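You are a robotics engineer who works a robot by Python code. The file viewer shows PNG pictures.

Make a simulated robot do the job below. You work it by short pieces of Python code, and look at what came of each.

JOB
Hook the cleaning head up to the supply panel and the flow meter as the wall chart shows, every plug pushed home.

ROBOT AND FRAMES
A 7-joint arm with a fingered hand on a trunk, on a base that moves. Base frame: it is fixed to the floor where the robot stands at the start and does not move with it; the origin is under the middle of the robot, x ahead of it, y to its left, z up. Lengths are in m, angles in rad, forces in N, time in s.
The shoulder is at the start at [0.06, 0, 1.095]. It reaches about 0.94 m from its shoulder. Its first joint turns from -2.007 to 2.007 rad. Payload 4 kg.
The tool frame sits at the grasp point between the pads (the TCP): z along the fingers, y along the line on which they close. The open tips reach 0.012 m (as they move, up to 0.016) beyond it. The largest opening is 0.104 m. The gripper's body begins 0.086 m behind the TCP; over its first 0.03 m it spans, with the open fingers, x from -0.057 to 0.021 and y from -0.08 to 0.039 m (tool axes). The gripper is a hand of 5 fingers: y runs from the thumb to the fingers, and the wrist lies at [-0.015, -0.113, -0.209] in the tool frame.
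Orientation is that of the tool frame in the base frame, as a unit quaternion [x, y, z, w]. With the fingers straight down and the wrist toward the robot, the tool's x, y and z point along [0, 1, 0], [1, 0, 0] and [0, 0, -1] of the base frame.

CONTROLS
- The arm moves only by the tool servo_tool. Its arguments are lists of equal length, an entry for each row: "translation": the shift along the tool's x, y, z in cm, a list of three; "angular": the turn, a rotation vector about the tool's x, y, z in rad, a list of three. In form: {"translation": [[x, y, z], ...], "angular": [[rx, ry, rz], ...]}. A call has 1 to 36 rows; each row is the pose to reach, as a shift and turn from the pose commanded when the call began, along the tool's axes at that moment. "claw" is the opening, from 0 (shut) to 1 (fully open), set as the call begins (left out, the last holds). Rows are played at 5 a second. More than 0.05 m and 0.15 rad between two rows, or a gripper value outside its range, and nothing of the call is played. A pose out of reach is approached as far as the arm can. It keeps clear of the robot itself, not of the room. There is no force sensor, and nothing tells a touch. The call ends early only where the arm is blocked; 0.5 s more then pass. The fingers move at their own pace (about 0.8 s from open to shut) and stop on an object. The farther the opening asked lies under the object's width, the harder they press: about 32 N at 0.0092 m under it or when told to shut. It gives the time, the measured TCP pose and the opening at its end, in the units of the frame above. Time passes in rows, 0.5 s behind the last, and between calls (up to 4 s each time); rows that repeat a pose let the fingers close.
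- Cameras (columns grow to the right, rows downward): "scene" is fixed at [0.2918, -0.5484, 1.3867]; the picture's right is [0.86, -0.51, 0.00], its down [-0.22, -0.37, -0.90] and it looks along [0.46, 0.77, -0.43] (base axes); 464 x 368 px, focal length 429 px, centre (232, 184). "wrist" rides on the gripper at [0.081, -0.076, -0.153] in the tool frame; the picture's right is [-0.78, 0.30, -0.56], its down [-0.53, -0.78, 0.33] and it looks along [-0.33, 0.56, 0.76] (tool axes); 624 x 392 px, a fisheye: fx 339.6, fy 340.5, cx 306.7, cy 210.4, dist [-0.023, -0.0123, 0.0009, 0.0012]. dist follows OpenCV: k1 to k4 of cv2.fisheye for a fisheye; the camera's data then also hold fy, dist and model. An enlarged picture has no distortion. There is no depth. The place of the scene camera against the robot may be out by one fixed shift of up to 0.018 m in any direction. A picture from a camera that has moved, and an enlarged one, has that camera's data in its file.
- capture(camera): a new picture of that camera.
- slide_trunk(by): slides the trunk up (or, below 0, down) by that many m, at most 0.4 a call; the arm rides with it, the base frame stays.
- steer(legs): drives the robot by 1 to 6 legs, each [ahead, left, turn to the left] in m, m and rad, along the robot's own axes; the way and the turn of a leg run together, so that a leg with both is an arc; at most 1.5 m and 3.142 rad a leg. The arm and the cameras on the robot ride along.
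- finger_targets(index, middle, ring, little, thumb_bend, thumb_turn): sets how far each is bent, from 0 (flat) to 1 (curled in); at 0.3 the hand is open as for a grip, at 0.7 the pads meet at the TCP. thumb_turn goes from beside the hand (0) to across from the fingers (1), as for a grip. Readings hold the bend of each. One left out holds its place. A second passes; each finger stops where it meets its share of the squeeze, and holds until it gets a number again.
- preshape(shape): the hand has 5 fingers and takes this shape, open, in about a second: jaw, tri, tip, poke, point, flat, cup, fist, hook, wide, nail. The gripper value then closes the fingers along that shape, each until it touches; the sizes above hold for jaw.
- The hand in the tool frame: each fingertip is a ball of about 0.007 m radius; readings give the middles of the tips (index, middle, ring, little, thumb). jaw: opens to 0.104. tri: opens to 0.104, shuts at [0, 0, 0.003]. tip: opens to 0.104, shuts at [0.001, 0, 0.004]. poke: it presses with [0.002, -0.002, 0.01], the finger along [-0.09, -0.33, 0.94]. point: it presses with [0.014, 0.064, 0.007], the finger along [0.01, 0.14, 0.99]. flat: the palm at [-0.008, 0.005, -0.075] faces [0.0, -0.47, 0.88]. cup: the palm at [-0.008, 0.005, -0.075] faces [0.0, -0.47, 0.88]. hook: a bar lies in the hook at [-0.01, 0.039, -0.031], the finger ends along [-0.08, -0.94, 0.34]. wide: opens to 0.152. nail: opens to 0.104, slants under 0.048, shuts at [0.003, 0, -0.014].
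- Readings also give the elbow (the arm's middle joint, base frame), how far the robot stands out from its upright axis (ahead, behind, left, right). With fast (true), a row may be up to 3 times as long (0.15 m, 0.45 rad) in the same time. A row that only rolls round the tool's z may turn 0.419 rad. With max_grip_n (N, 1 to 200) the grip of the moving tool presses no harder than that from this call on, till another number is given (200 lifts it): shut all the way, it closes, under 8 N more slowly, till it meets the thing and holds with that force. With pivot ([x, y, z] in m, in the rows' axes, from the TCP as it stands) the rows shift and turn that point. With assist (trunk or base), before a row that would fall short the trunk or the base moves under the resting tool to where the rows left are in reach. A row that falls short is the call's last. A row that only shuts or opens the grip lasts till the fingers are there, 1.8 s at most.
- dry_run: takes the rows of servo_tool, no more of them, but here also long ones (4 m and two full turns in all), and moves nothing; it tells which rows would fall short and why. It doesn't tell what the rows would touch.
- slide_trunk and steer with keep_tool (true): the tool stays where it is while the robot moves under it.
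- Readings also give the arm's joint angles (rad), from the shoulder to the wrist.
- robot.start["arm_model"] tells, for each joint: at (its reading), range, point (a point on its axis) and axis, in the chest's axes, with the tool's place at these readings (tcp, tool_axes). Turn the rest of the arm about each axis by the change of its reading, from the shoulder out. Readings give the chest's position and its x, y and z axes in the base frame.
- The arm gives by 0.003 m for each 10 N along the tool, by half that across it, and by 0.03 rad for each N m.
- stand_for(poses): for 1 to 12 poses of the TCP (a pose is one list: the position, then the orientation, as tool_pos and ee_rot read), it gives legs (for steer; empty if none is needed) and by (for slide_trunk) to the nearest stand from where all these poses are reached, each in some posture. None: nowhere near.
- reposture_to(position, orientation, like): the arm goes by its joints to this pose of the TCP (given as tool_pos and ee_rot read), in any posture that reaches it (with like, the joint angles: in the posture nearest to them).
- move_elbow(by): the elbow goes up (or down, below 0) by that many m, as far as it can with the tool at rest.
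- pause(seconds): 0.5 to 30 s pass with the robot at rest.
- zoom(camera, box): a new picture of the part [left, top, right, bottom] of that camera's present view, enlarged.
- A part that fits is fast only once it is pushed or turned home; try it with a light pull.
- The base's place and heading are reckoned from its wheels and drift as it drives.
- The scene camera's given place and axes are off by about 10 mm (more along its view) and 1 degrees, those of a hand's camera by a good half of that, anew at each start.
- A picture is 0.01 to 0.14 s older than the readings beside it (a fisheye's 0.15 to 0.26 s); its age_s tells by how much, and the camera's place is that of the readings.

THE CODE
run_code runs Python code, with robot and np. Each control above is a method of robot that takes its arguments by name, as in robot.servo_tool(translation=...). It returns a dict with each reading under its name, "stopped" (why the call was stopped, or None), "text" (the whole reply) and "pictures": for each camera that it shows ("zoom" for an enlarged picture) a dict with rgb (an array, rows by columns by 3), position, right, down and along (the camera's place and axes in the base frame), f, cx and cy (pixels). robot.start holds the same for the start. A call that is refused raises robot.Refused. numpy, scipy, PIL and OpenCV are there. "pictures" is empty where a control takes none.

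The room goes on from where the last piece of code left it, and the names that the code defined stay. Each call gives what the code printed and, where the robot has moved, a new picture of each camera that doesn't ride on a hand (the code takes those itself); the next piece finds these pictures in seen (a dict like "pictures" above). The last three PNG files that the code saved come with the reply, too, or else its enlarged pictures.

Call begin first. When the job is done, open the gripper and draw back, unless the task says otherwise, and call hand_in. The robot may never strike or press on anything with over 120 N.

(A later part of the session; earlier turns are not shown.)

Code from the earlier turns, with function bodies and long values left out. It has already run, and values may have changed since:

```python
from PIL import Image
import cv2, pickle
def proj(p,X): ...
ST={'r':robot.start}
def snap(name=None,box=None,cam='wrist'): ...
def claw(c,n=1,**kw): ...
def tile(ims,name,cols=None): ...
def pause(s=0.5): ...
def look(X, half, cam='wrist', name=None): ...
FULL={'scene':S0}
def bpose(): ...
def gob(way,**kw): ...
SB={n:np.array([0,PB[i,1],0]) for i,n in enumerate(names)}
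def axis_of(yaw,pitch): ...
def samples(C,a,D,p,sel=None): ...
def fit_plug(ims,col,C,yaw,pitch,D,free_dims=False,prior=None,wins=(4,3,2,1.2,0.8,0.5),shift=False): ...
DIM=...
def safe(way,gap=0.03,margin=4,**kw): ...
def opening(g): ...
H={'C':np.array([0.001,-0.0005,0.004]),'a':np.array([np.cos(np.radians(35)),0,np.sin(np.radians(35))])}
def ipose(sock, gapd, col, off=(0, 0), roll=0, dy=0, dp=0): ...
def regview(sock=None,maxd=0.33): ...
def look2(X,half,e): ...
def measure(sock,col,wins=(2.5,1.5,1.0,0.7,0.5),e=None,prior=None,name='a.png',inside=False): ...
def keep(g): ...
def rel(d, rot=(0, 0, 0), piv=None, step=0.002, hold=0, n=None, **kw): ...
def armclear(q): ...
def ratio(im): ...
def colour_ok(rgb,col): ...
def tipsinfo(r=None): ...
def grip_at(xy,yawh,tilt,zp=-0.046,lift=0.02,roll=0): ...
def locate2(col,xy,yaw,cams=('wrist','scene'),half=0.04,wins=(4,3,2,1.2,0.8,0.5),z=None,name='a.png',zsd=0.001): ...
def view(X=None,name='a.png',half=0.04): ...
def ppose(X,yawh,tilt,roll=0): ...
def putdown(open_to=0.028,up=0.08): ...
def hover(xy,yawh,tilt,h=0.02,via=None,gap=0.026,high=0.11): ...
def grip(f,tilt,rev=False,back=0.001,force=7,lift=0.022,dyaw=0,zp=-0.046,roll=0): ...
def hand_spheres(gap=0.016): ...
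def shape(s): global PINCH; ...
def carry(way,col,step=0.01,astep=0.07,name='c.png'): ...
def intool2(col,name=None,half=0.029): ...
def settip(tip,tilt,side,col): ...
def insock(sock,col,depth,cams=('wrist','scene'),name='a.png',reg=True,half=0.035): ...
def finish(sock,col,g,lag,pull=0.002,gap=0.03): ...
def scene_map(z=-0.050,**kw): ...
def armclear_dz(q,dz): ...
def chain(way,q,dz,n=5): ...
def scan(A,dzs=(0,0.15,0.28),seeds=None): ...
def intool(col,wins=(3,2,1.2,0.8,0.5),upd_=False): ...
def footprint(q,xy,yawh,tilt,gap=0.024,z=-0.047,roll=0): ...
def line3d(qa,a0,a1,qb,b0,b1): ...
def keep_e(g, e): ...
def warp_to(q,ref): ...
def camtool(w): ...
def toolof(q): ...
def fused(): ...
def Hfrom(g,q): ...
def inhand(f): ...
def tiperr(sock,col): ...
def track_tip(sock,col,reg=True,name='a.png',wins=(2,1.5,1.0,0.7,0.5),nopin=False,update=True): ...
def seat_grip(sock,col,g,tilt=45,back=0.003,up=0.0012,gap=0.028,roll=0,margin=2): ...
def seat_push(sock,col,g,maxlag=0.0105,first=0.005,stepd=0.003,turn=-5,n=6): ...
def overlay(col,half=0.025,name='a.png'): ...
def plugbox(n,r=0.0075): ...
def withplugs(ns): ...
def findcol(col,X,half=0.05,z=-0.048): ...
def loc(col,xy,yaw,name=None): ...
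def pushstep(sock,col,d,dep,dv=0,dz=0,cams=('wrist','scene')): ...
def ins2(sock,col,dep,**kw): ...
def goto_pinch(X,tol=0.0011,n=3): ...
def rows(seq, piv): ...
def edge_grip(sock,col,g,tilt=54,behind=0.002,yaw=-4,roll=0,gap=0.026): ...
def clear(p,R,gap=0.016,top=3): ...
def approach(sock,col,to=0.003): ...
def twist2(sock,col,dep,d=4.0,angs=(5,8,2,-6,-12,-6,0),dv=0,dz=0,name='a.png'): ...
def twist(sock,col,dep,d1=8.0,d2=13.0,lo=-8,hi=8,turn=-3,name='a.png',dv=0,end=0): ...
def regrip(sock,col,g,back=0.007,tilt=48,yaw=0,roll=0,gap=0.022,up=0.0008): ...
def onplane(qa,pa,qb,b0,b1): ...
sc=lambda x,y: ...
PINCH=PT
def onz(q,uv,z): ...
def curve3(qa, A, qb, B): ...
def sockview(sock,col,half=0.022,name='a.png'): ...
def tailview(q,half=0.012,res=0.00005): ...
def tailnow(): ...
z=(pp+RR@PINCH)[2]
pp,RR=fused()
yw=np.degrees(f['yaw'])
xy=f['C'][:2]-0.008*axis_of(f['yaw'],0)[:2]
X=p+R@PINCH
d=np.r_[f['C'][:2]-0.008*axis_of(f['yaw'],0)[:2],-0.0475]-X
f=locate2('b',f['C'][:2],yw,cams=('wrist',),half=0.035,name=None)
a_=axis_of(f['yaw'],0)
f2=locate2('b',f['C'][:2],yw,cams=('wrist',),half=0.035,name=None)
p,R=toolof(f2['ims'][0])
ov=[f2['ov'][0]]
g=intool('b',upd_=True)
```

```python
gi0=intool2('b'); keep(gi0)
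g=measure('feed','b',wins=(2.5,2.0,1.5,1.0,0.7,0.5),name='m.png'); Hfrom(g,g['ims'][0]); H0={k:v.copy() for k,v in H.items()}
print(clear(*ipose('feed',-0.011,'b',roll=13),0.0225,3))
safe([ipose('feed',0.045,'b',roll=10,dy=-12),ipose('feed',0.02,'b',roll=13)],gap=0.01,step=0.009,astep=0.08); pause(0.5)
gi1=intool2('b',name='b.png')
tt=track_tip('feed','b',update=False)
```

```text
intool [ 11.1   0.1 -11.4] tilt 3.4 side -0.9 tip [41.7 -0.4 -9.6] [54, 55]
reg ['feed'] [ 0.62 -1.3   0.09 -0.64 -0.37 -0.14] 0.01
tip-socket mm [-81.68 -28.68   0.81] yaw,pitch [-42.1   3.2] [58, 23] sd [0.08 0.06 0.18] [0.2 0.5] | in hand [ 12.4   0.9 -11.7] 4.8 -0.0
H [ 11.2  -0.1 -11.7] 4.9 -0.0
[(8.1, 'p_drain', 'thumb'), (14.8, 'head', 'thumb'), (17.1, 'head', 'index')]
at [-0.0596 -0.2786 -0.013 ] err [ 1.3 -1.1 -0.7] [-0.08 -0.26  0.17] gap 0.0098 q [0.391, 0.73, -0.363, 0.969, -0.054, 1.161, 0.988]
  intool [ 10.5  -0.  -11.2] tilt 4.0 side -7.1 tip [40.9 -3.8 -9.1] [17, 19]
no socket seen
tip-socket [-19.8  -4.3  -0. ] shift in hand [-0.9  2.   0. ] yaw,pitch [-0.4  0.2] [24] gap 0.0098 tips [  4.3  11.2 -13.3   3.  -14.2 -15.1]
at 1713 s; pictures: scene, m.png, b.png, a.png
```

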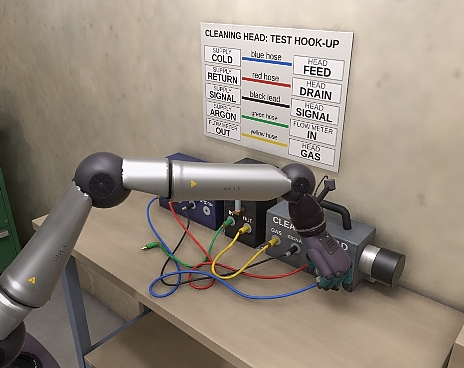

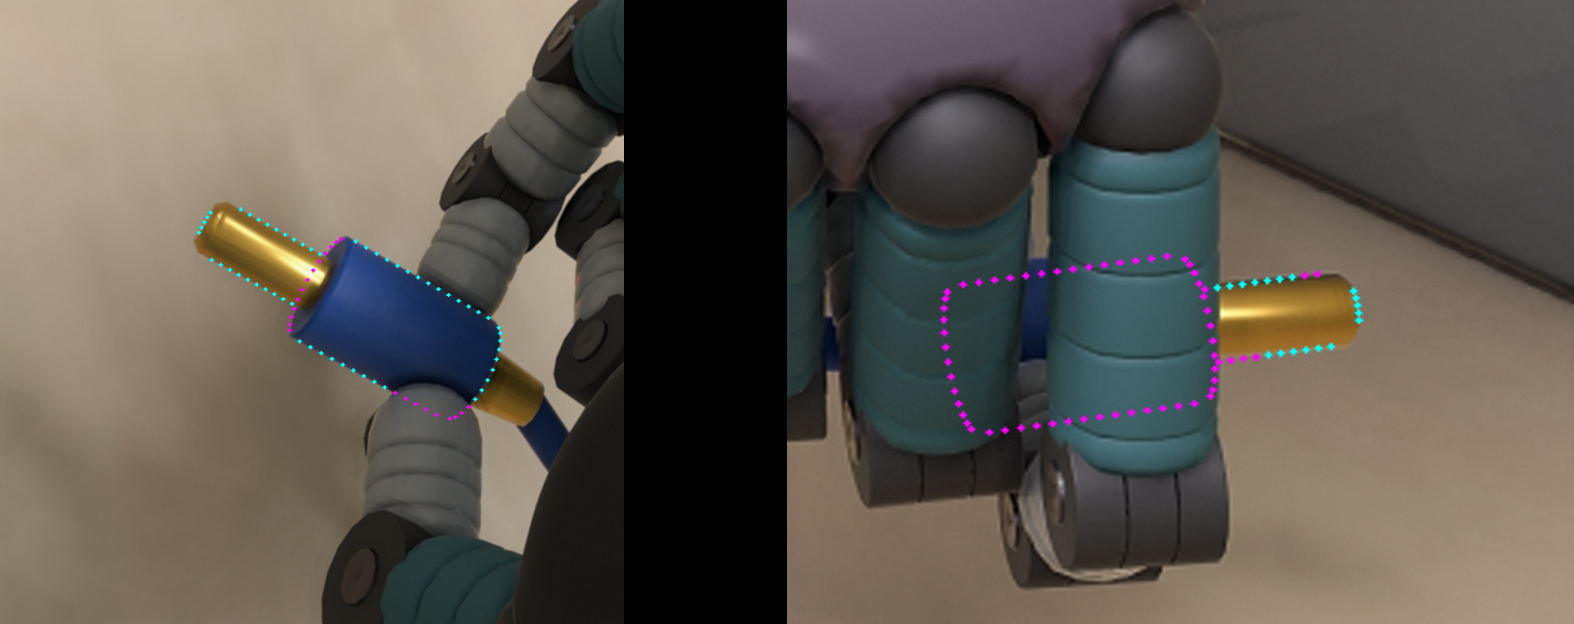

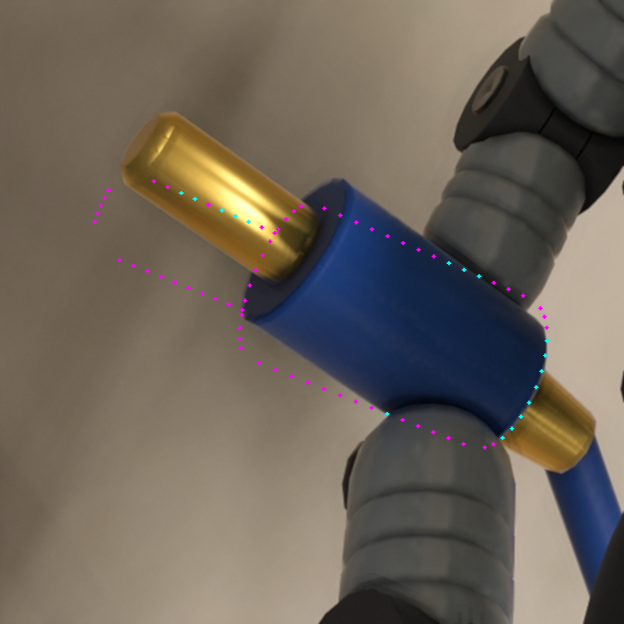

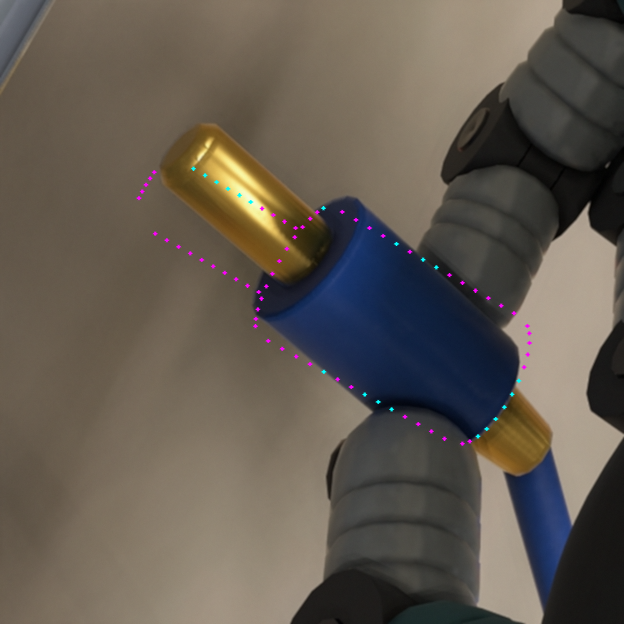

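```python
def refit(col,tilts=(10,0,-10,-20,-30),sides=(0,6),half=0.032,piv=None,name=None):
    FULL['wrist']=snap(); p,R=bpose(); q=look(p+R@(H['C']+0.008*H['a']),half); p,R=toolof(q); best=None
    s=(H['C']-np.array([0.0032,0,-0.012]))@H['a']; P0=H['C']-s*H['a']
    for tl in tilts:
        for sd in sides:
            a=np.array([np.cos(np.radians(tl))*np.cos(np.radians(sd)),np.sin(np.radians(sd)),np.sin(np.radians(tl))*np.cos(np.radians(sd))]); C=p+R@(P0+s*a); aw=R@a
            g=fit_plug([q],col,C,np.arctan2(aw[1],aw[0]),np.arcsin(aw[2]),DIM[col],prior=[0.0012]*3+[0.15,0.15],wins=(3,2,1.2,0.8,0.5))
            if best is None or g['n'][0]>best['n'][0]: best=g
    g=best; g['hC'],g['ha']=R.T@(g['C']-p),R.T@g['a']; H['C'],H['a']=g['hC'],g['ha']
    print('in hand',np.round(g['hC']*1000,1),'tilt %.1f side %.1f'%(np.degrees(np.arctan2(g['ha'][2],g['ha'][0])),np.degrees(np.arcsin(g['ha'][1]))),'world yaw,pitch',np.round(np.degrees([g['yaw'],g['pitch']]),1),g['n'],'t',ST['r']['clock'])
    if name: Image.fromarray(g['ov'][0]).save(name)
    return g
ov=[]
g=refit('b'); ov.append(g['ov'][0])
p,R=bpose(); X=p+R@PINCH
safe([ppose(X+[-0.004,0,0],0,6,-12)],gap=0.01,step=0.008,astep=0.08); pause(0.5)
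g=refit('b'); ov.append(g['ov'][0]); pause(2); g=refit('b'); ov.append(g['ov'][0]); pause(2); g=refit('b'); ov.append(g['ov'][0])
tile([cv2.resize(o,(480,480),interpolation=cv2.INTER_AREA) for o in ov],'a.png'); snap('s.png',[200,200,400,360],'scene');
```

```text
in hand [ 11.8  -0.2 -14.2] tilt -8.2 side 4.9 world yaw,pitch [-7.8 11.8] [58] t 1710.3
at [-0.0666 -0.2856 -0.0124] err [-3.2 -0.5  0.5] [ 0.42  0.49 -0.03] gap 0.0097 q [0.056, 0.675, -0.642, 1.29, -0.419, 0.799, 1.333]
in hand [ 10.8   0.3 -12.8] tilt -12.2 side 1.2 world yaw,pitch [ 2.3 17.7] [51] t 1715.7
in hand [ 10.4   0.4 -13. ] tilt -11.7 side 2.2 world yaw,pitch [ 1.2 17.4] [55] t 1717.7
in hand [ 10.    0.9 -12.2] tilt -10.6 side 2.9 world yaw,pitch [ 0.3 16.5] [55] t 1719.7
at 1720 s; pictures: scene, a.png, s.png
```

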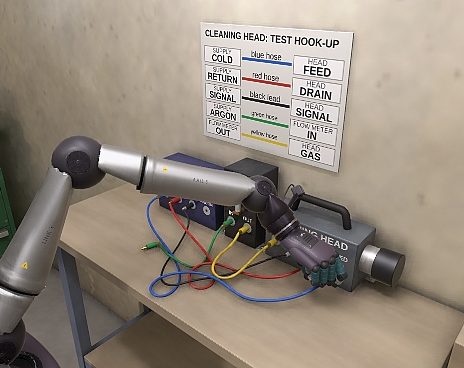

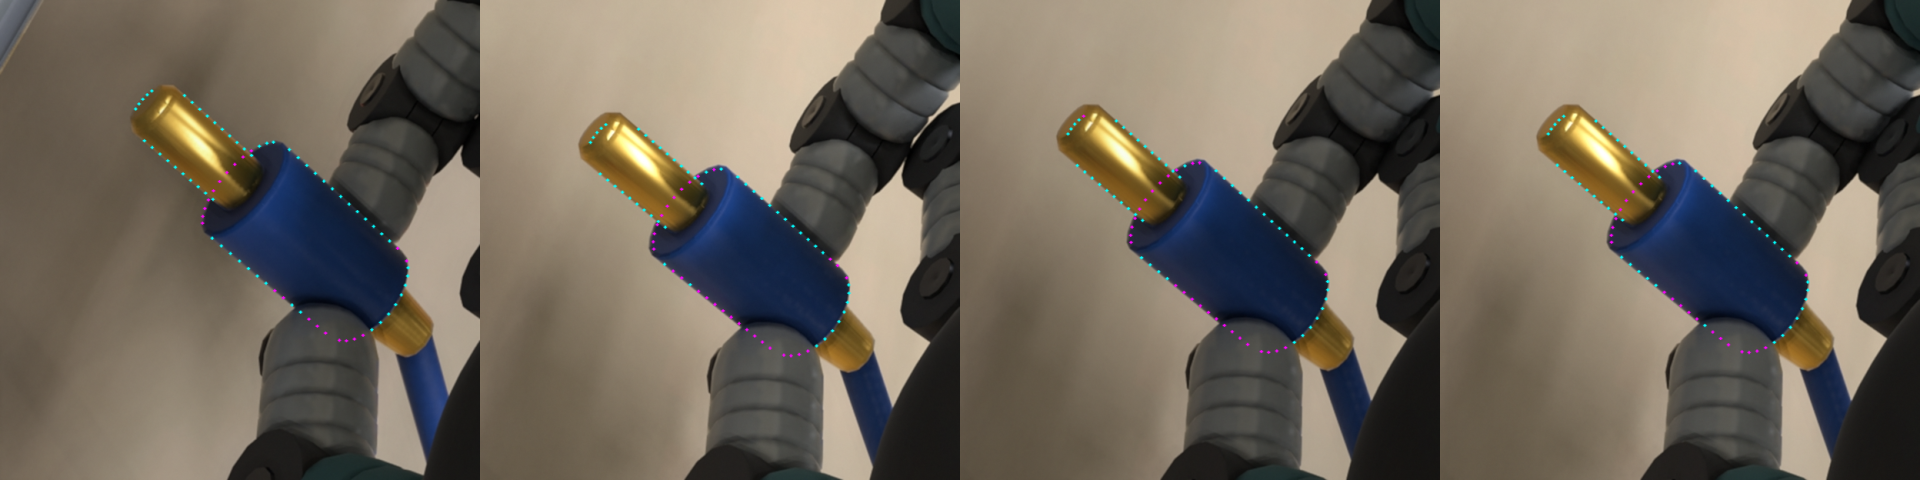

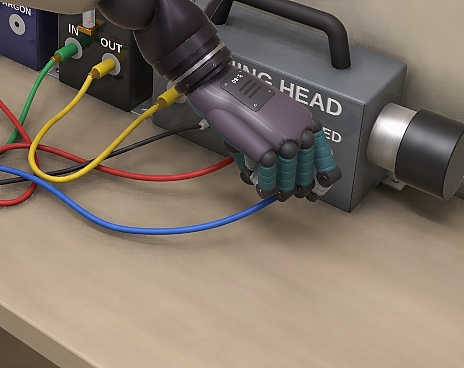

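```python
Hs={k:v.copy() for k,v in H.items()}
for tl in (8,12,16,20):
  H['C']=np.array([0.011,0.0,-0.011]); H['a']=np.array([np.cos(np.radians(tl)),0.03,np.sin(np.radians(tl))]); H['a']/=np.linalg.norm(H['a'])
  for roll in (-12,-6,0):
    A=ipose('feed',-0.009,'b',roll=roll); print(tl,roll,clear(*A,0.0105,3),clear(*A,0.020,1))
H.update(Hs)
safe([ppose([-0.095,-0.29,-0.02],-5,14,-5),ppose([-0.10,-0.29,-0.03],-5,20,0)],gap=0.01,step=0.008,astep=0.07)
pp,RR=fused(); z=(pp+RR@PINCH)[2]
rel([0,0,-0.0465-z],step=0.002); pause(0.5); pp,RR=fused(); print(pp+RR@PINCH,tipsinfo())
g=refit('b',tilts=(20,10,0),name='a.png')
```

```text
8 -12 [(-6.8, 'handle', 'cam'), (4.7, 'p_drain', 'thumb'), (19.6, 'head', 'index')] [(-6.8, 'handle', 'cam')]
8 -6 [(4.3, 'handle', 'cam'), (6.6, 'p_drain', 'thumb'), (19.6, 'head', 'index')] [(2.6, 'p_drain', 'thumb')]
8 0 [(8.0, 'p_drain', 'thumb'), (13.8, 'handle', 'cam'), (19.6, 'head', 'index')] [(4.1, 'p_drain', 'thumb')]
12 -12 [(1.3, 'handle', 'cam'), (5.1, 'p_drain', 'thumb'), (21.6, 'head', 'index')] [(1.3, 'handle', 'cam')]
12 -6 [(6.8, 'p_drain', 'thumb'), (10.7, 'handle', 'cam'), (21.6, 'head', 'index')] [(2.9, 'p_drain', 'thumb')]
12 0 [(8.0, 'p_drain', 'thumb'), (19.5, 'handle', 'cam'), (21.6, 'head', 'index')] [(4.2, 'p_drain', 'thumb')]
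16 -12 [(5.6, 'p_drain', 'thumb'), (11.4, 'handle', 'cam'), (21.9, 'head', 'index')] [(1.6, 'p_drain', 'thumb')]
16 -6 [(7.0, 'p_drain', 'thumb'), (19.1, 'handle', 'cam'), (21.9, 'head', 'index')] [(3.2, 'p_drain', 'thumb')]
16 0 [(8.0, 'p_drain', 'thumb'), (21.9, 'head', 'index'), (25.3, 'head', 'thumb')] [(4.2, 'p_drain', 'thumb')]
20 -12 [(5.5, 'p_drain', 'thumb'), (22.0, 'handle', 'cam'), (22.3, 'head', 'index')] [(1.6, 'p_drain', 'thumb')]
20 -6 [(7.2, 'p_drain', 'thumb'), (22.3, 'head', 'index'), (25.4, 'head', 'thumb')] [(3.5, 'p_drain', 'thumb')]
20 0 [(8.0, 'p_drain', 'thumb'), (22.3, 'head', 'index'), (25.4, 'head', 'thumb')] [(4.3, 'p_drain', 'thumb')]
at [-0.0975 -0.2888 -0.0454] err [ 0.2  1.7 -0.7] [-0.3  -0.12 -0.22] gap 0.0099 q [0.182, 0.555, -0.562, 1.513, -0.246, 0.552, 1.365]
moved [  1.9  -1.  -14. ] asked [  0.    0.  -15.2] rot [ 0.1 -0.1  0. ] gap 0.0102 [  3.3  11.6 -14.    2.1 -14.1 -16.3]
[-0.0981 -0.2893 -0.0463] gap 0.0097 tips [  6.1  11.5 -14.4   2.4 -13.  -16.2]
in hand [ 12.4  -2.3 -12.3] tilt 7.4 side -13.5 world yaw,pitch [ 8.5 12.4] [59] t 1724.5
at 1725 s; pictures: scene, a.png
```

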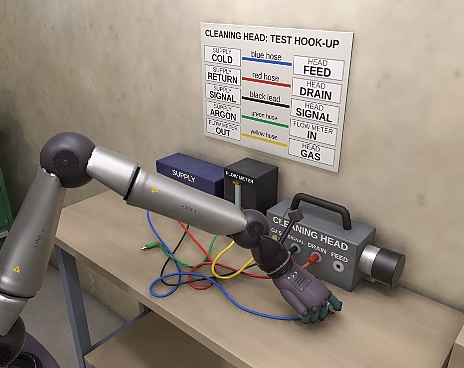

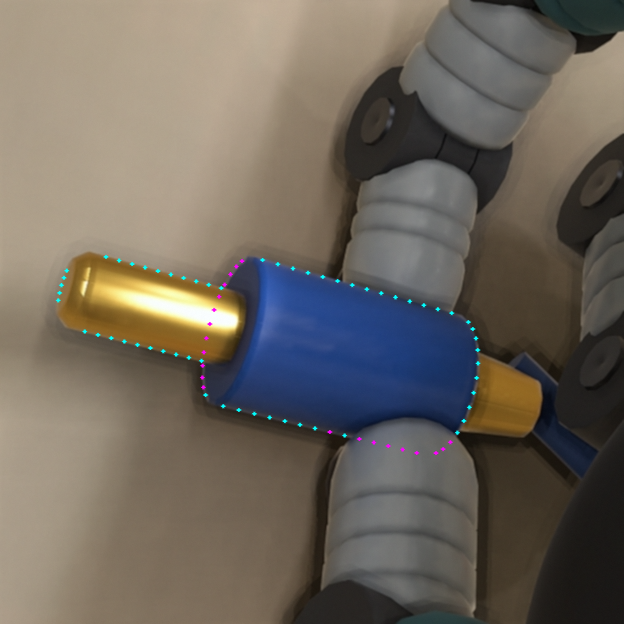

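```python
rel([0,0,0.008],step=0.003)
safe([ppose([-0.115,-0.292,-0.036],-62,17)],gap=0.01,step=0.008,astep=0.08)
pp,RR=fused(); z=(pp+RR@PINCH)[2]
rel([0,0,-0.0445-z],step=0.002); claw(opening(0.026),4,max_grip_n=200); rel([0,0,0.009],step=0.004); pause(0.5); pp,RR=fused(); X=pp+RR@PINCH; print(X,tipsinfo())
f=locate2('b',X[:2]+0.006*axis_of(np.radians(-65),0)[:2],-66,cams=('wrist',),half=0.035,name='a.png'); snap('s.png',[110,150,400,367],'scene');
```

```text
moved [-0.3 -1.5  6.3] asked [0. 0. 8.] rot [0. 0. 0.] gap 0.009 [  3.4  11.1 -13.    5.1 -14.  -16. ]
at [-0.1154 -0.2916 -0.0492] err [-0.9  1.9  1.6] [0.17 0.03 0.31] gap 0.0097 q [0.108, 0.913, -0.782, 1.012, -0.106, 1.419, 2.098]
moved [  0.4  -0.8 -10.2] asked [ 0.   0.  -9.9] rot [0. 0. 0.] gap 0.0097 [  3.   11.3 -13.    3.2 -14.2 -15.4]
moved [-0.4  0.3  7.4] asked [0. 0. 9.] rot [0. 0. 0.] gap 0.0263 [  2.1  20.8 -14.3   2.  -21.4 -15.4]
[-0.1154 -0.2918 -0.0369] gap 0.0263 tips [  2.1  20.8 -14.3   2.  -21.4 -15.4]
plug [-0.1115 -0.2989 -0.0466] [-67.2  -0. ] [56] [-0.  0.]
at 1734 s; pictures: scene, a.png, s.png
```

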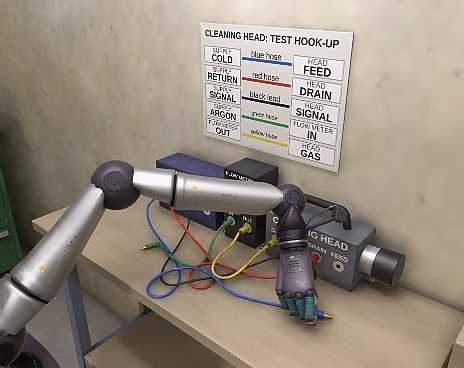

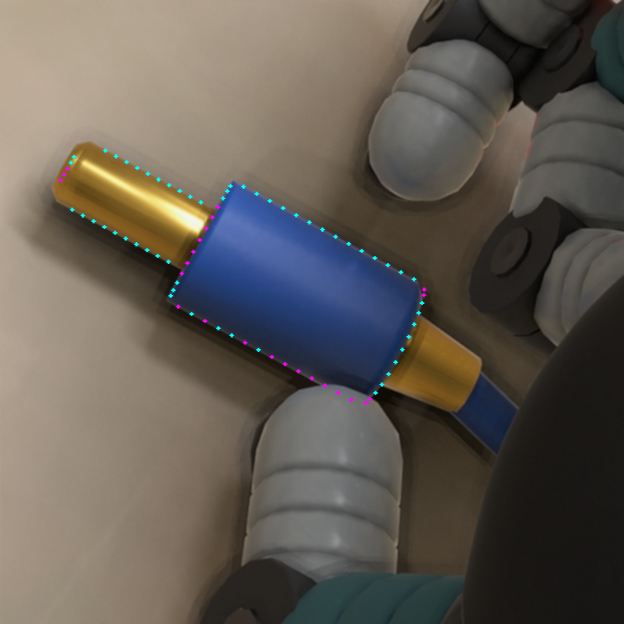

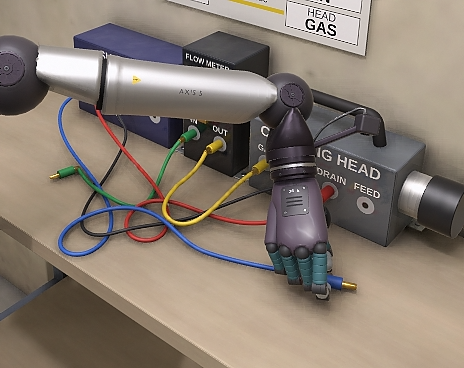

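```python
yw=np.degrees(f['yaw']); p,R=toolof(f['ims'][0]); X=p+R@PINCH; d=np.r_[f['C'][:2]-0.0072*axis_of(f['yaw'],0)[:2],-0.0478]-X; print('d',d)
rel(d,step=0.003); pause(0.5)
claw(0,5,max_grip_n=14); print('closed',tipsinfo())
f2=locate2('b',f['C'][:2],yw,cams=('wrist',),half=0.035,name=None)
p,R=toolof(f2['ims'][0]); H['C'],H['a']=R.T@(f2['C']-p),R.T@f2['a']; print(H)
ov=[f2['ov'][0]]
rel([0,0,0.018],step=0.006)
safe([ppose([-0.11,-0.283,0.0],-40,16,-4)],gap=0.01,step=0.008,astep=0.07); pause(0.5); g=refit('b',tilts=(17,10,3),sides=(0,4)); ov.append(g['ov'][0])
g=measure('feed','b',wins=(2.5,2.0,1.5,1.0,0.7,0.5),name='m.png')
tile([cv2.resize(o,(480,480),interpolation=cv2.INTER_AREA) for o in ov],'a.png')
```

```text
d [ 0.0009  0.0001 -0.011 ]
moved [-0.1 -0.7 -8.5] asked [  0.9   0.1 -11. ] rot [0. 0. 0.] gap 0.0266 [  2.1  20.8 -14.3   2.  -21.4 -15.4]
closed gap 0.0105 tips [  3.3  12.  -14.4   3.  -14.4 -16. ]
plug [-0.1104 -0.2981 -0.0466] [-64.3   0.1] [53] [-0.  0.]
{'C': array([ 0.0108, -0.0009, -0.0124]), 'a': array([0.956 , 0.0462, 0.2897])}
moved [ 1.2  1.8 16.2] asked [ 0.  0. 18.] rot [0. 0. 0.] gap 0.0101 [  3.3  11.7 -13.4   3.2 -14.5 -14.4]
at [-0.1094 -0.2871 -0.0138] err [ 0.4 -2.3  1. ] [-0.35 -0.12 -0.39] gap 0.0101 q [0.019, 0.771, -0.787, 1.183, -0.248, 1.178, 1.843]
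in hand [ 10.7  -0.4 -11.8] tilt 14.4 side 2.5 world yaw,pitch [-42.7   2.1] [61] t 1740.3
reg ['feed'] [ 1.19  0.41  0.19  0.21 -0.6   0.17] 0.01
tip-socket mm [-80.66 -31.71  -1.33] yaw,pitch [-43.8   0.6] [60, 40] sd [0.04 0.04 0.06] [0.1 0.2] | in hand [ 11.5  -1.6 -12.2] 16.0 3.4
at 1740 s; pictures: scene, m.png, a.png
```

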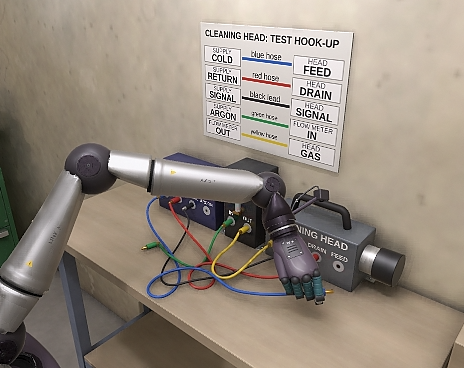

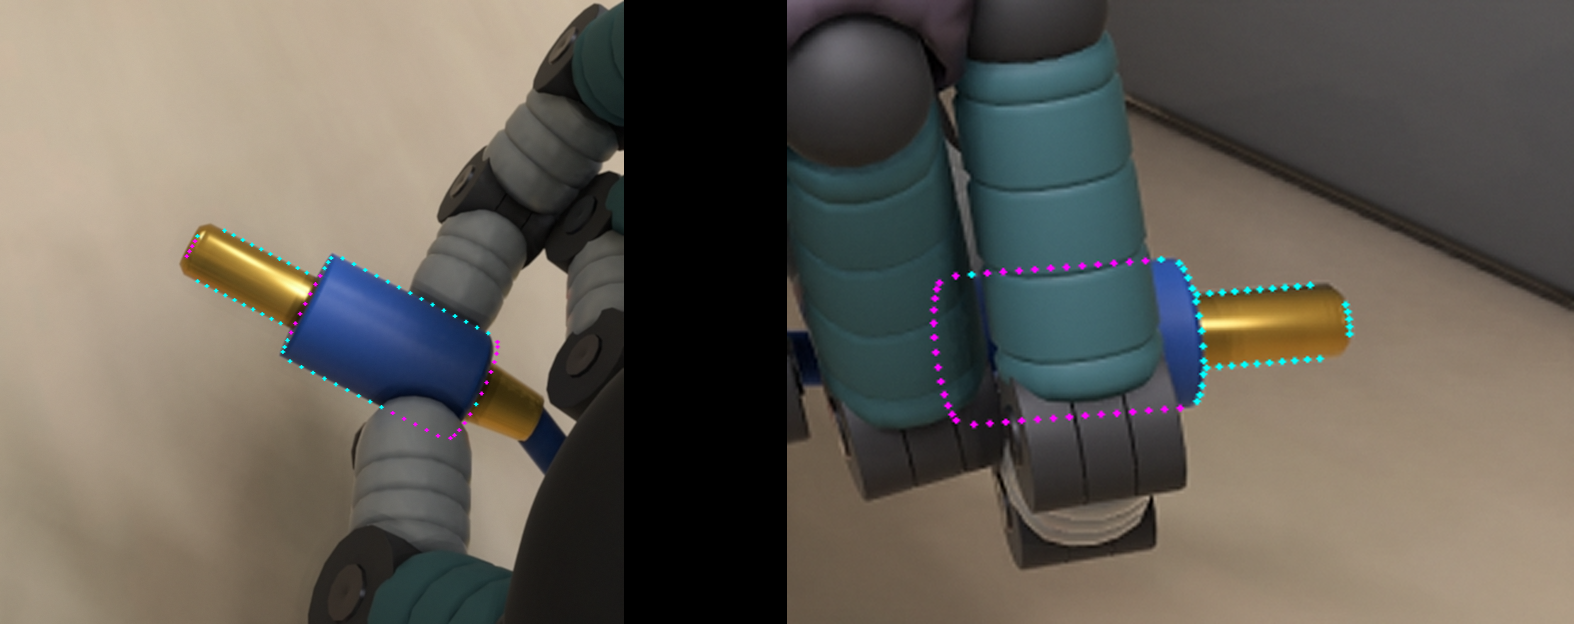

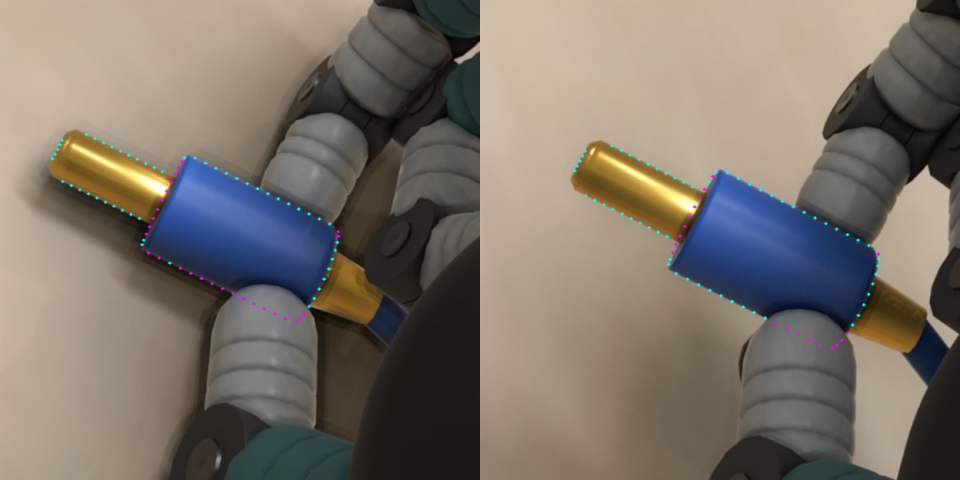

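```python
Hfrom(g,g['ims'][0]); H0={k:v.copy() for k,v in H.items()}
print(clear(*ipose('feed',-0.009,'b',roll=-12),0.0105,3))
safe([ipose('feed',0.05,'b',roll=-11,dy=-20),ipose('feed',0.02,'b',roll=-12,dy=-2)],gap=0.01,step=0.009,astep=0.08); pause(0.5)
ov=[]
g=refit('b',tilts=(17,10,3),sides=(0,4)); ov.append(g['ov'][0]); pause(1); g=refit('b',tilts=(17,10,3),sides=(0,4)); ov.append(g['ov'][0])
tile([cv2.resize(o,(480,480),interpolation=cv2.INTER_AREA) for o in ov],'a.png')
```

```text
H [ 10.5  -0.7 -12.3] 16.0 3.4
[(6.4, 'p_drain', 'thumb'), (12.0, 'handle', 'cam'), (20.2, 'head', 'index')]
at [-0.0576 -0.2818 -0.0168] err [-0.2  1.2 -2.6] [-0.07 -0.01  0.08] gap 0.0101 q [0.037, 0.614, -0.658, 1.429, -0.44, 0.569, 1.431]
in hand [ 10.8  -0.2 -11.8] tilt 12.9 side 4.7 world yaw,pitch [-2.6  3.2] [60] t 1743.4
in hand [ 10.6   0.3 -11.1] tilt 10.4 side 3.6 world yaw,pitch [-1.1  5.4] [57] t 1744.6
at 1745 s; pictures: scene, a.png
```

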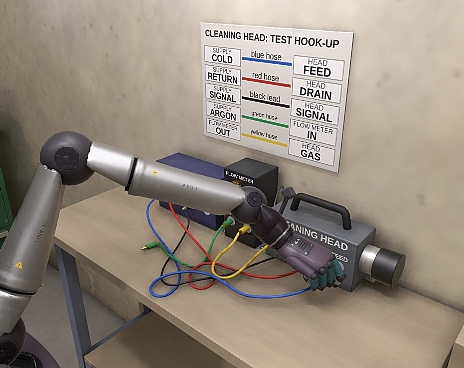

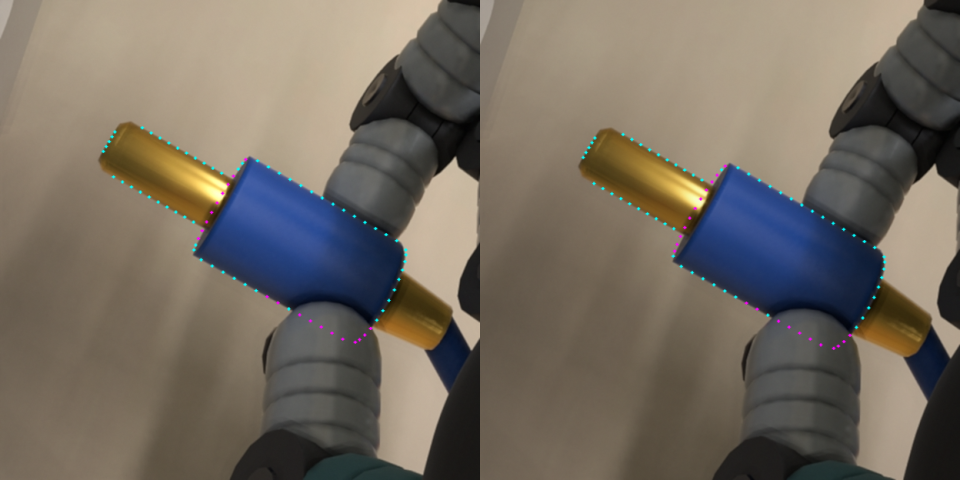

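```python
res=[]
for i in range(3):
    g=refit('b',tilts=(12,),sides=(4,),half=0.028+0.002*i); res.append(np.r_[g['hC']+0.0307*g['ha'],g['ha']])
print(np.round(np.array(res)[:,:3]*1000,1))
p,R=fused(); T=p+R@np.mean(res,0)[:3]; print('tip-socket',T-SB['feed'])
qs=look(T,0.04,'scene'); im=qs['rgb'].copy(); u=proj(qs,T); cv2.drawMarker(im,(int(u[0]),int(u[1])),(255,0,255),0,9)
tile([g['ov'][0],cv2.resize(im,(787,624))],'a.png')
```

```text
in hand [ 10.5   0.4 -10.9] tilt 9.8 side 3.2 world yaw,pitch [-0.6  6. ] [57] t 1744.6
in hand [ 10.5   0.3 -11.1] tilt 10.4 side 3.5 world yaw,pitch [-0.9  5.5] [58] t 1744.6
in hand [ 10.5   0.4 -11. ] tilt 10.3 side 3.5 world yaw,pitch [-0.9  5.5] [57] t 1744.6
[[40.7  2.1 -5.7]
 [40.7  2.2 -5.6]
 [40.7  2.2 -5.5]]
tip-socket [-0.0202  0.0001 -0.0006]
at 1745 s; pictures: a.png
```

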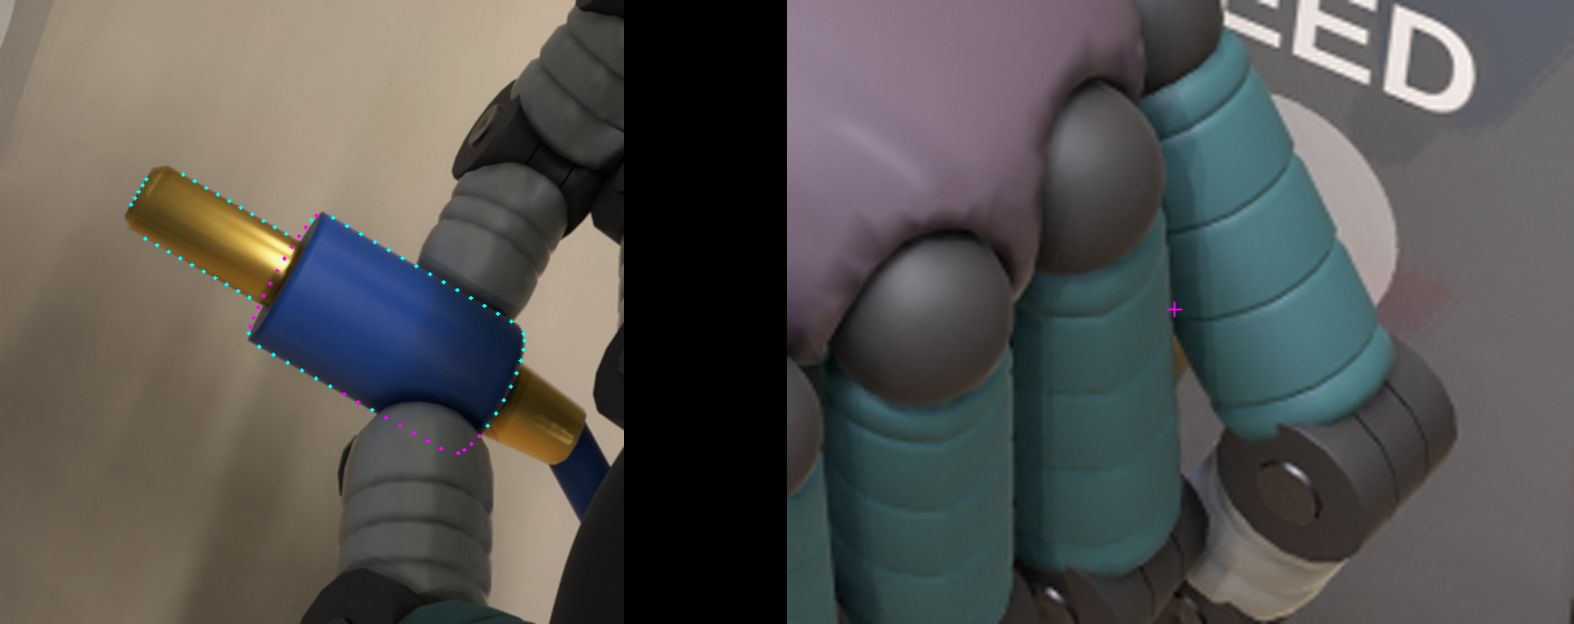

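```python
e=regview(); qw=look2(T,0.03,e); p,R=toolof(qw); C=p+R@H['C']; a=R@H['a']; T=C+0.0307*a; print('reg tip',(T-SB['feed'])*1000)
qs=look(T,0.022,'scene'); im=cv2.resize(qs['rgb'],None,fx=2,fy=2,interpolation=cv2.INTER_CUBIC)
rayw=(T-qw['position']); rayw/=np.linalg.norm(rayw)
for s,colr in ((0,(255,0,255)),(0.002,(0,255,255))):
    uv,_,_,_=samples(C+s*rayw,a,np.array(DIM['b']),qs)
    for u in uv: cv2.circle(im,(int(u[0]*2),int(u[1]*2)),2,colr,-1)
Image.fromarray(im).save('a.png'); print(rayw)
```

```text
reg ['feed'] [-0.33 -0.09 -0.08 -0.02  0.19 -0.14] 0.0
reg tip [-20.7068  -0.1971  -0.7687]
[ 0.0296 -0.634  -0.7727]
at 1745 s; pictures: a.png
```

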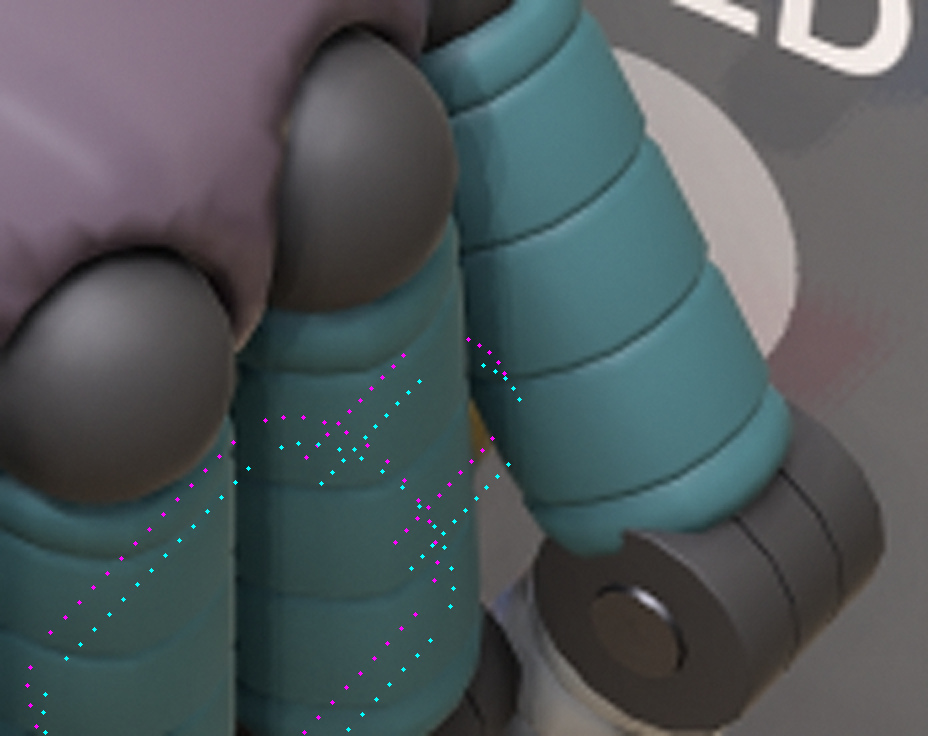

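```python
t=T-SB['feed']
rel([0.016,-t[1]*0.7,-t[2]*0.7],rot=(0,np.radians(1.5),0),piv=T,step=0.004); pause(0.5)
g=refit('b',tilts=(11,),sides=(4,),half=0.03,name='b.png'); t=tiperr('feed','b'); print(clear(*fused(),0.01,3))
q=sockview('feed','b')
```

```text
moved [13.4 -0.1  1.4] asked [15.6  0.1  1.5] rot [-0.1  1.4  0.2] gap 0.0101 [  3.3  11.7 -13.4   3.2 -14.5 -14.4]
in hand [ 10.5   0.5 -10.9] tilt 8.4 side 3.6 world yaw,pitch [-0.4  5.9] [56] t 1746.7
  tip by readings [-5.1 -0.2  1.6] yaw,pitch [-0.4  5.9]
[(9.2, 'p_drain', 'thumb'), (17.3, 'handle', 'cam'), (35.1, 'head', 'index')]
tip by this picture [-4.7 -0.5  2.1] px/mm 13.757074613892778
at 1747 s; pictures: scene, b.png, a.png
```

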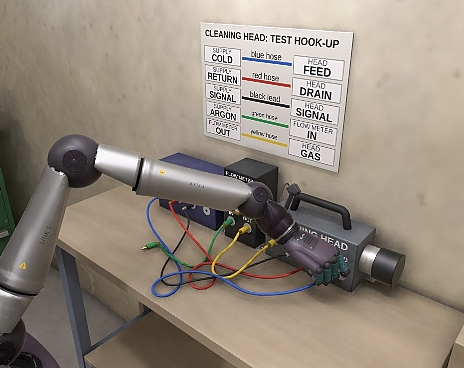

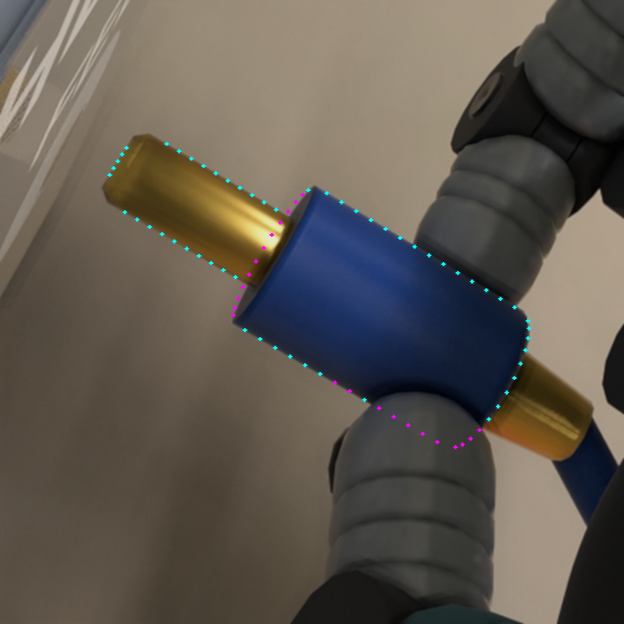

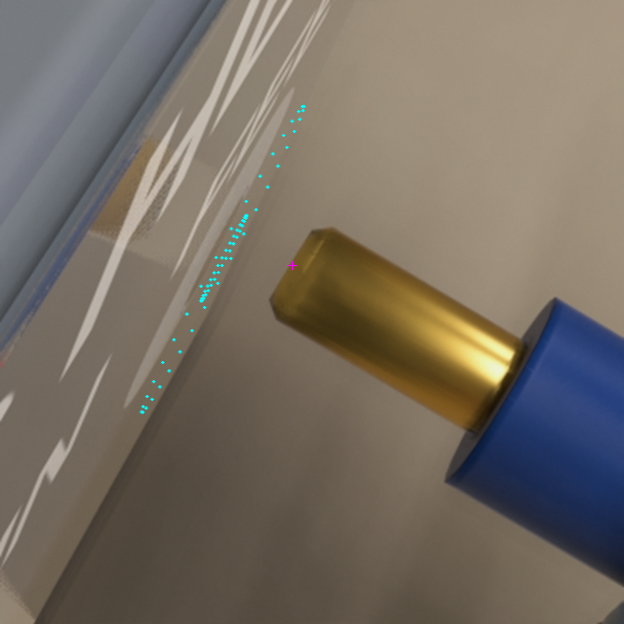

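```python
p,R=bpose()
rows([([1.5,0,-1.4],[0,0,0]),([3,0,-2.0],[0,0,0]),([4.5,0,-2.1],[0,0,0]),([6,0,-2.1],[0,0,0]),([7.5,0,-2.1],[0,0,0]),([9,0,-1.9],[0,0,0])],p+R@PINCH); pause(0.5)
t=tiperr('feed','b'); overlay('b',half=0.03); snap('w.png');
```

```text
moved [10.4 -0.6 -0.5] gap 0.0101 tips [  3.3  11.7 -13.4   3.2 -14.5 -14.4]
  tip by readings [ 4.6 -0.1  0.8] yaw,pitch [-0.4  5.8]
tip px [165.7791 197.5145] px/mm 9.887061199342682
at 1749 s; pictures: scene, a.png, w.png
```

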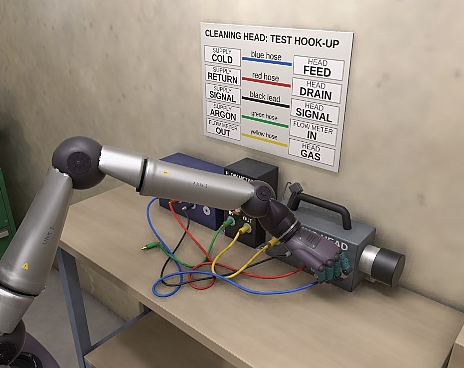

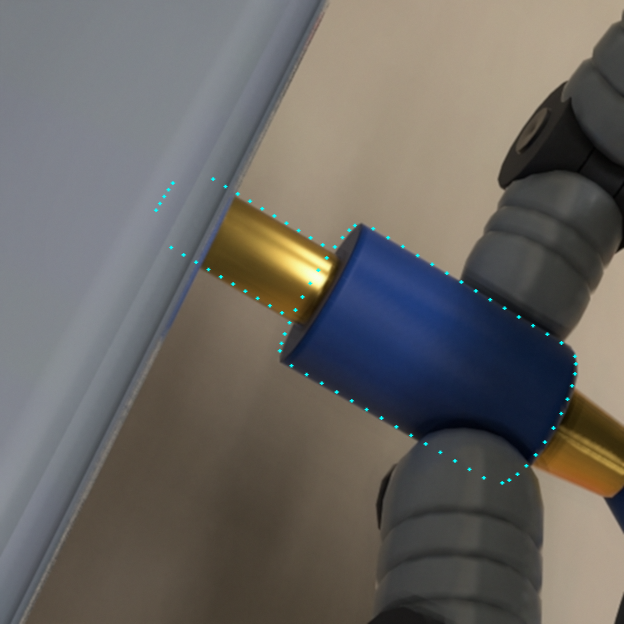

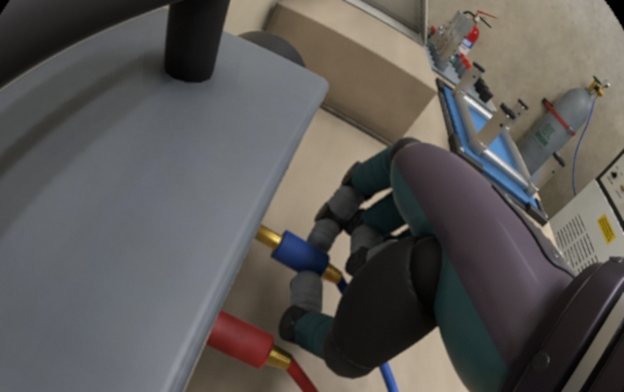

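```python
p,R=fused(); X=p+R@PINCH; print('pinch rel',(X-SB['feed'])*1000, 'plug C',(p+R@H['C']-SB['feed'])*1000)
p,R=bpose(); piv=p+R@(H['C']-0.007*H['a'])
rows([([0.7,0,1.0],[1.5,0,0]),([1.5,0,2.0],[3,0,0]),([2.5,0,2.6],[4.5,0,0]),([3.5,0,2.8],[6,0,0]),([4.5,0,2.8],[7.5,0,0]),([5.5,0,2.8],[9,0,0]),([6.6,0,2.8],[10,0,0])],piv); pause(0.5)
t=tiperr('feed','b'); p,R=fused(); print('plug C',(p+R@H['C']-SB['feed'])*1000,clear(*fused(),0.01,3),clear(*fused(),0.021,2)); overlay('b',half=0.03); snap('w.png');
```

```text
pinch rel [-34.3103   0.9073  -0.7059] plug C [-25.9635   0.0713  -2.2808]
moved [5.4 2.6 2.3] gap 0.0096 tips [  2.9  11.9 -13.2   2.1 -14.  -15.3]
  tip by readings [10.5 -0.7  2.3] yaw,pitch [-1.6  5.7]
plug C [-20.0542   0.1256  -0.7443] [(6.4, 'p_drain', 'thumb'), (19.6, 'handle', 'cam'), (19.6, 'head', 'index')] [(1.7, 'p_drain', 'thumb'), (19.4, 'head', 'index')]
tip px [159.4759 206.4195] px/mm 9.816553601648565
at 1751 s; pictures: scene, a.png, w.png
```

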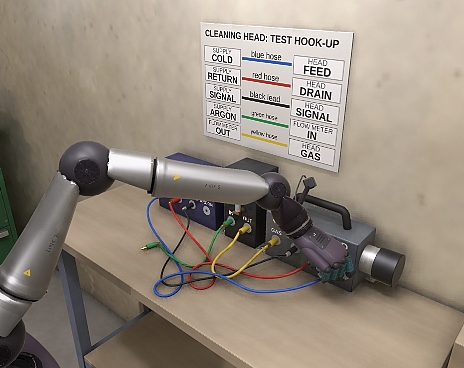

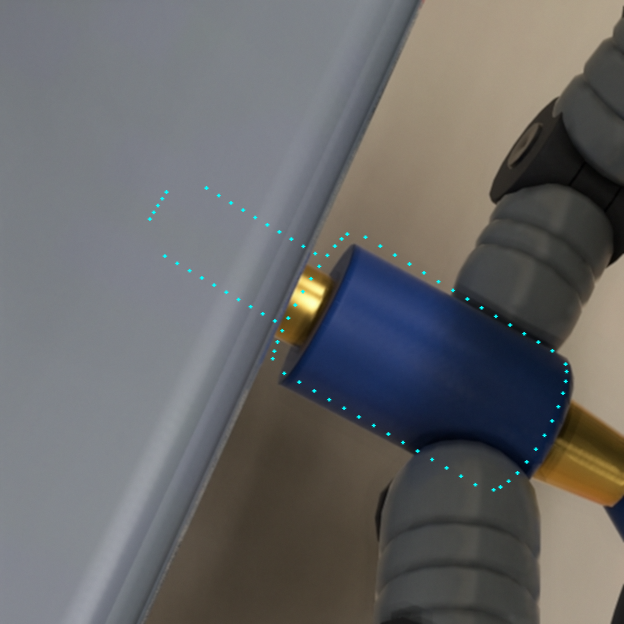

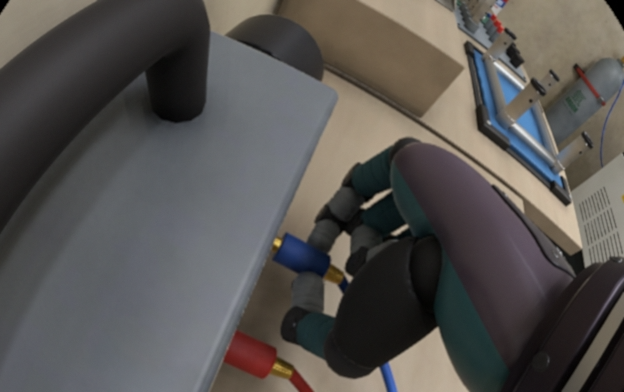

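```python
p,R=bpose(); piv=SB['feed']+[(p+R@PINCH)[0],0,0]
rows([([1,0,0.3],[3,0,0]),([2,0,0.5],[6,0,0]),([3,0,0.5],[9,0,0]),([3.5,0,0.5],[11,0,0])],piv); pause(0.5)
t=tiperr('feed','b'); print(clear(*fused(),0.0225,3)); overlay('b',half=0.03,name='b.png')
claw(opening(0.0225),4,max_grip_n=200); rel([-0.006,-0.001,0.04],step=0.006)
v=SB['feed'][1]
safe([ppose([-0.12,v+0.03,0.09],0,35)],gap=0.0225,step=0.015); shape('tip'); claw(opening(0.027),3,max_grip_n=200); pause(0.5)
g=insock('feed','b',0.011)
```

```text
moved [3.4 1.8 1.6] gap 0.0095 tips [  2.9  11.9 -13.2   2.1 -14.  -15.3]
  tip by readings [13.9 -1.8  2.9] yaw,pitch [-2.5  5.4]
[(5.3, 'p_drain', 'thumb'), (15.9, 'head', 'index'), (20.0, 'head', 'thumb')]
tip px [158.0898 204.7496] px/mm 9.735380989177184
moved [-5.9 -1.7 39.5] asked [-6. -1. 40.] rot [0. 0. 0.] gap 0.0238 [  1.8  18.5 -14.3   1.8 -20.3 -14.6]
at [-0.1131 -0.25    0.077 ] err [0.8 0.5 0.6] [ 0.11  0.24 -0.25] gap 0.0238 q [0.201, 0.218, -0.483, 1.632, -0.243, 0.501, 1.312]
no socket seen
feed depth 11.41 of 17.7 off [ 0.6 -0. ] yaw,pitch [-1.4  0.5] [47, 47]
at 1762 s; pictures: scene, b.png, a.png
```

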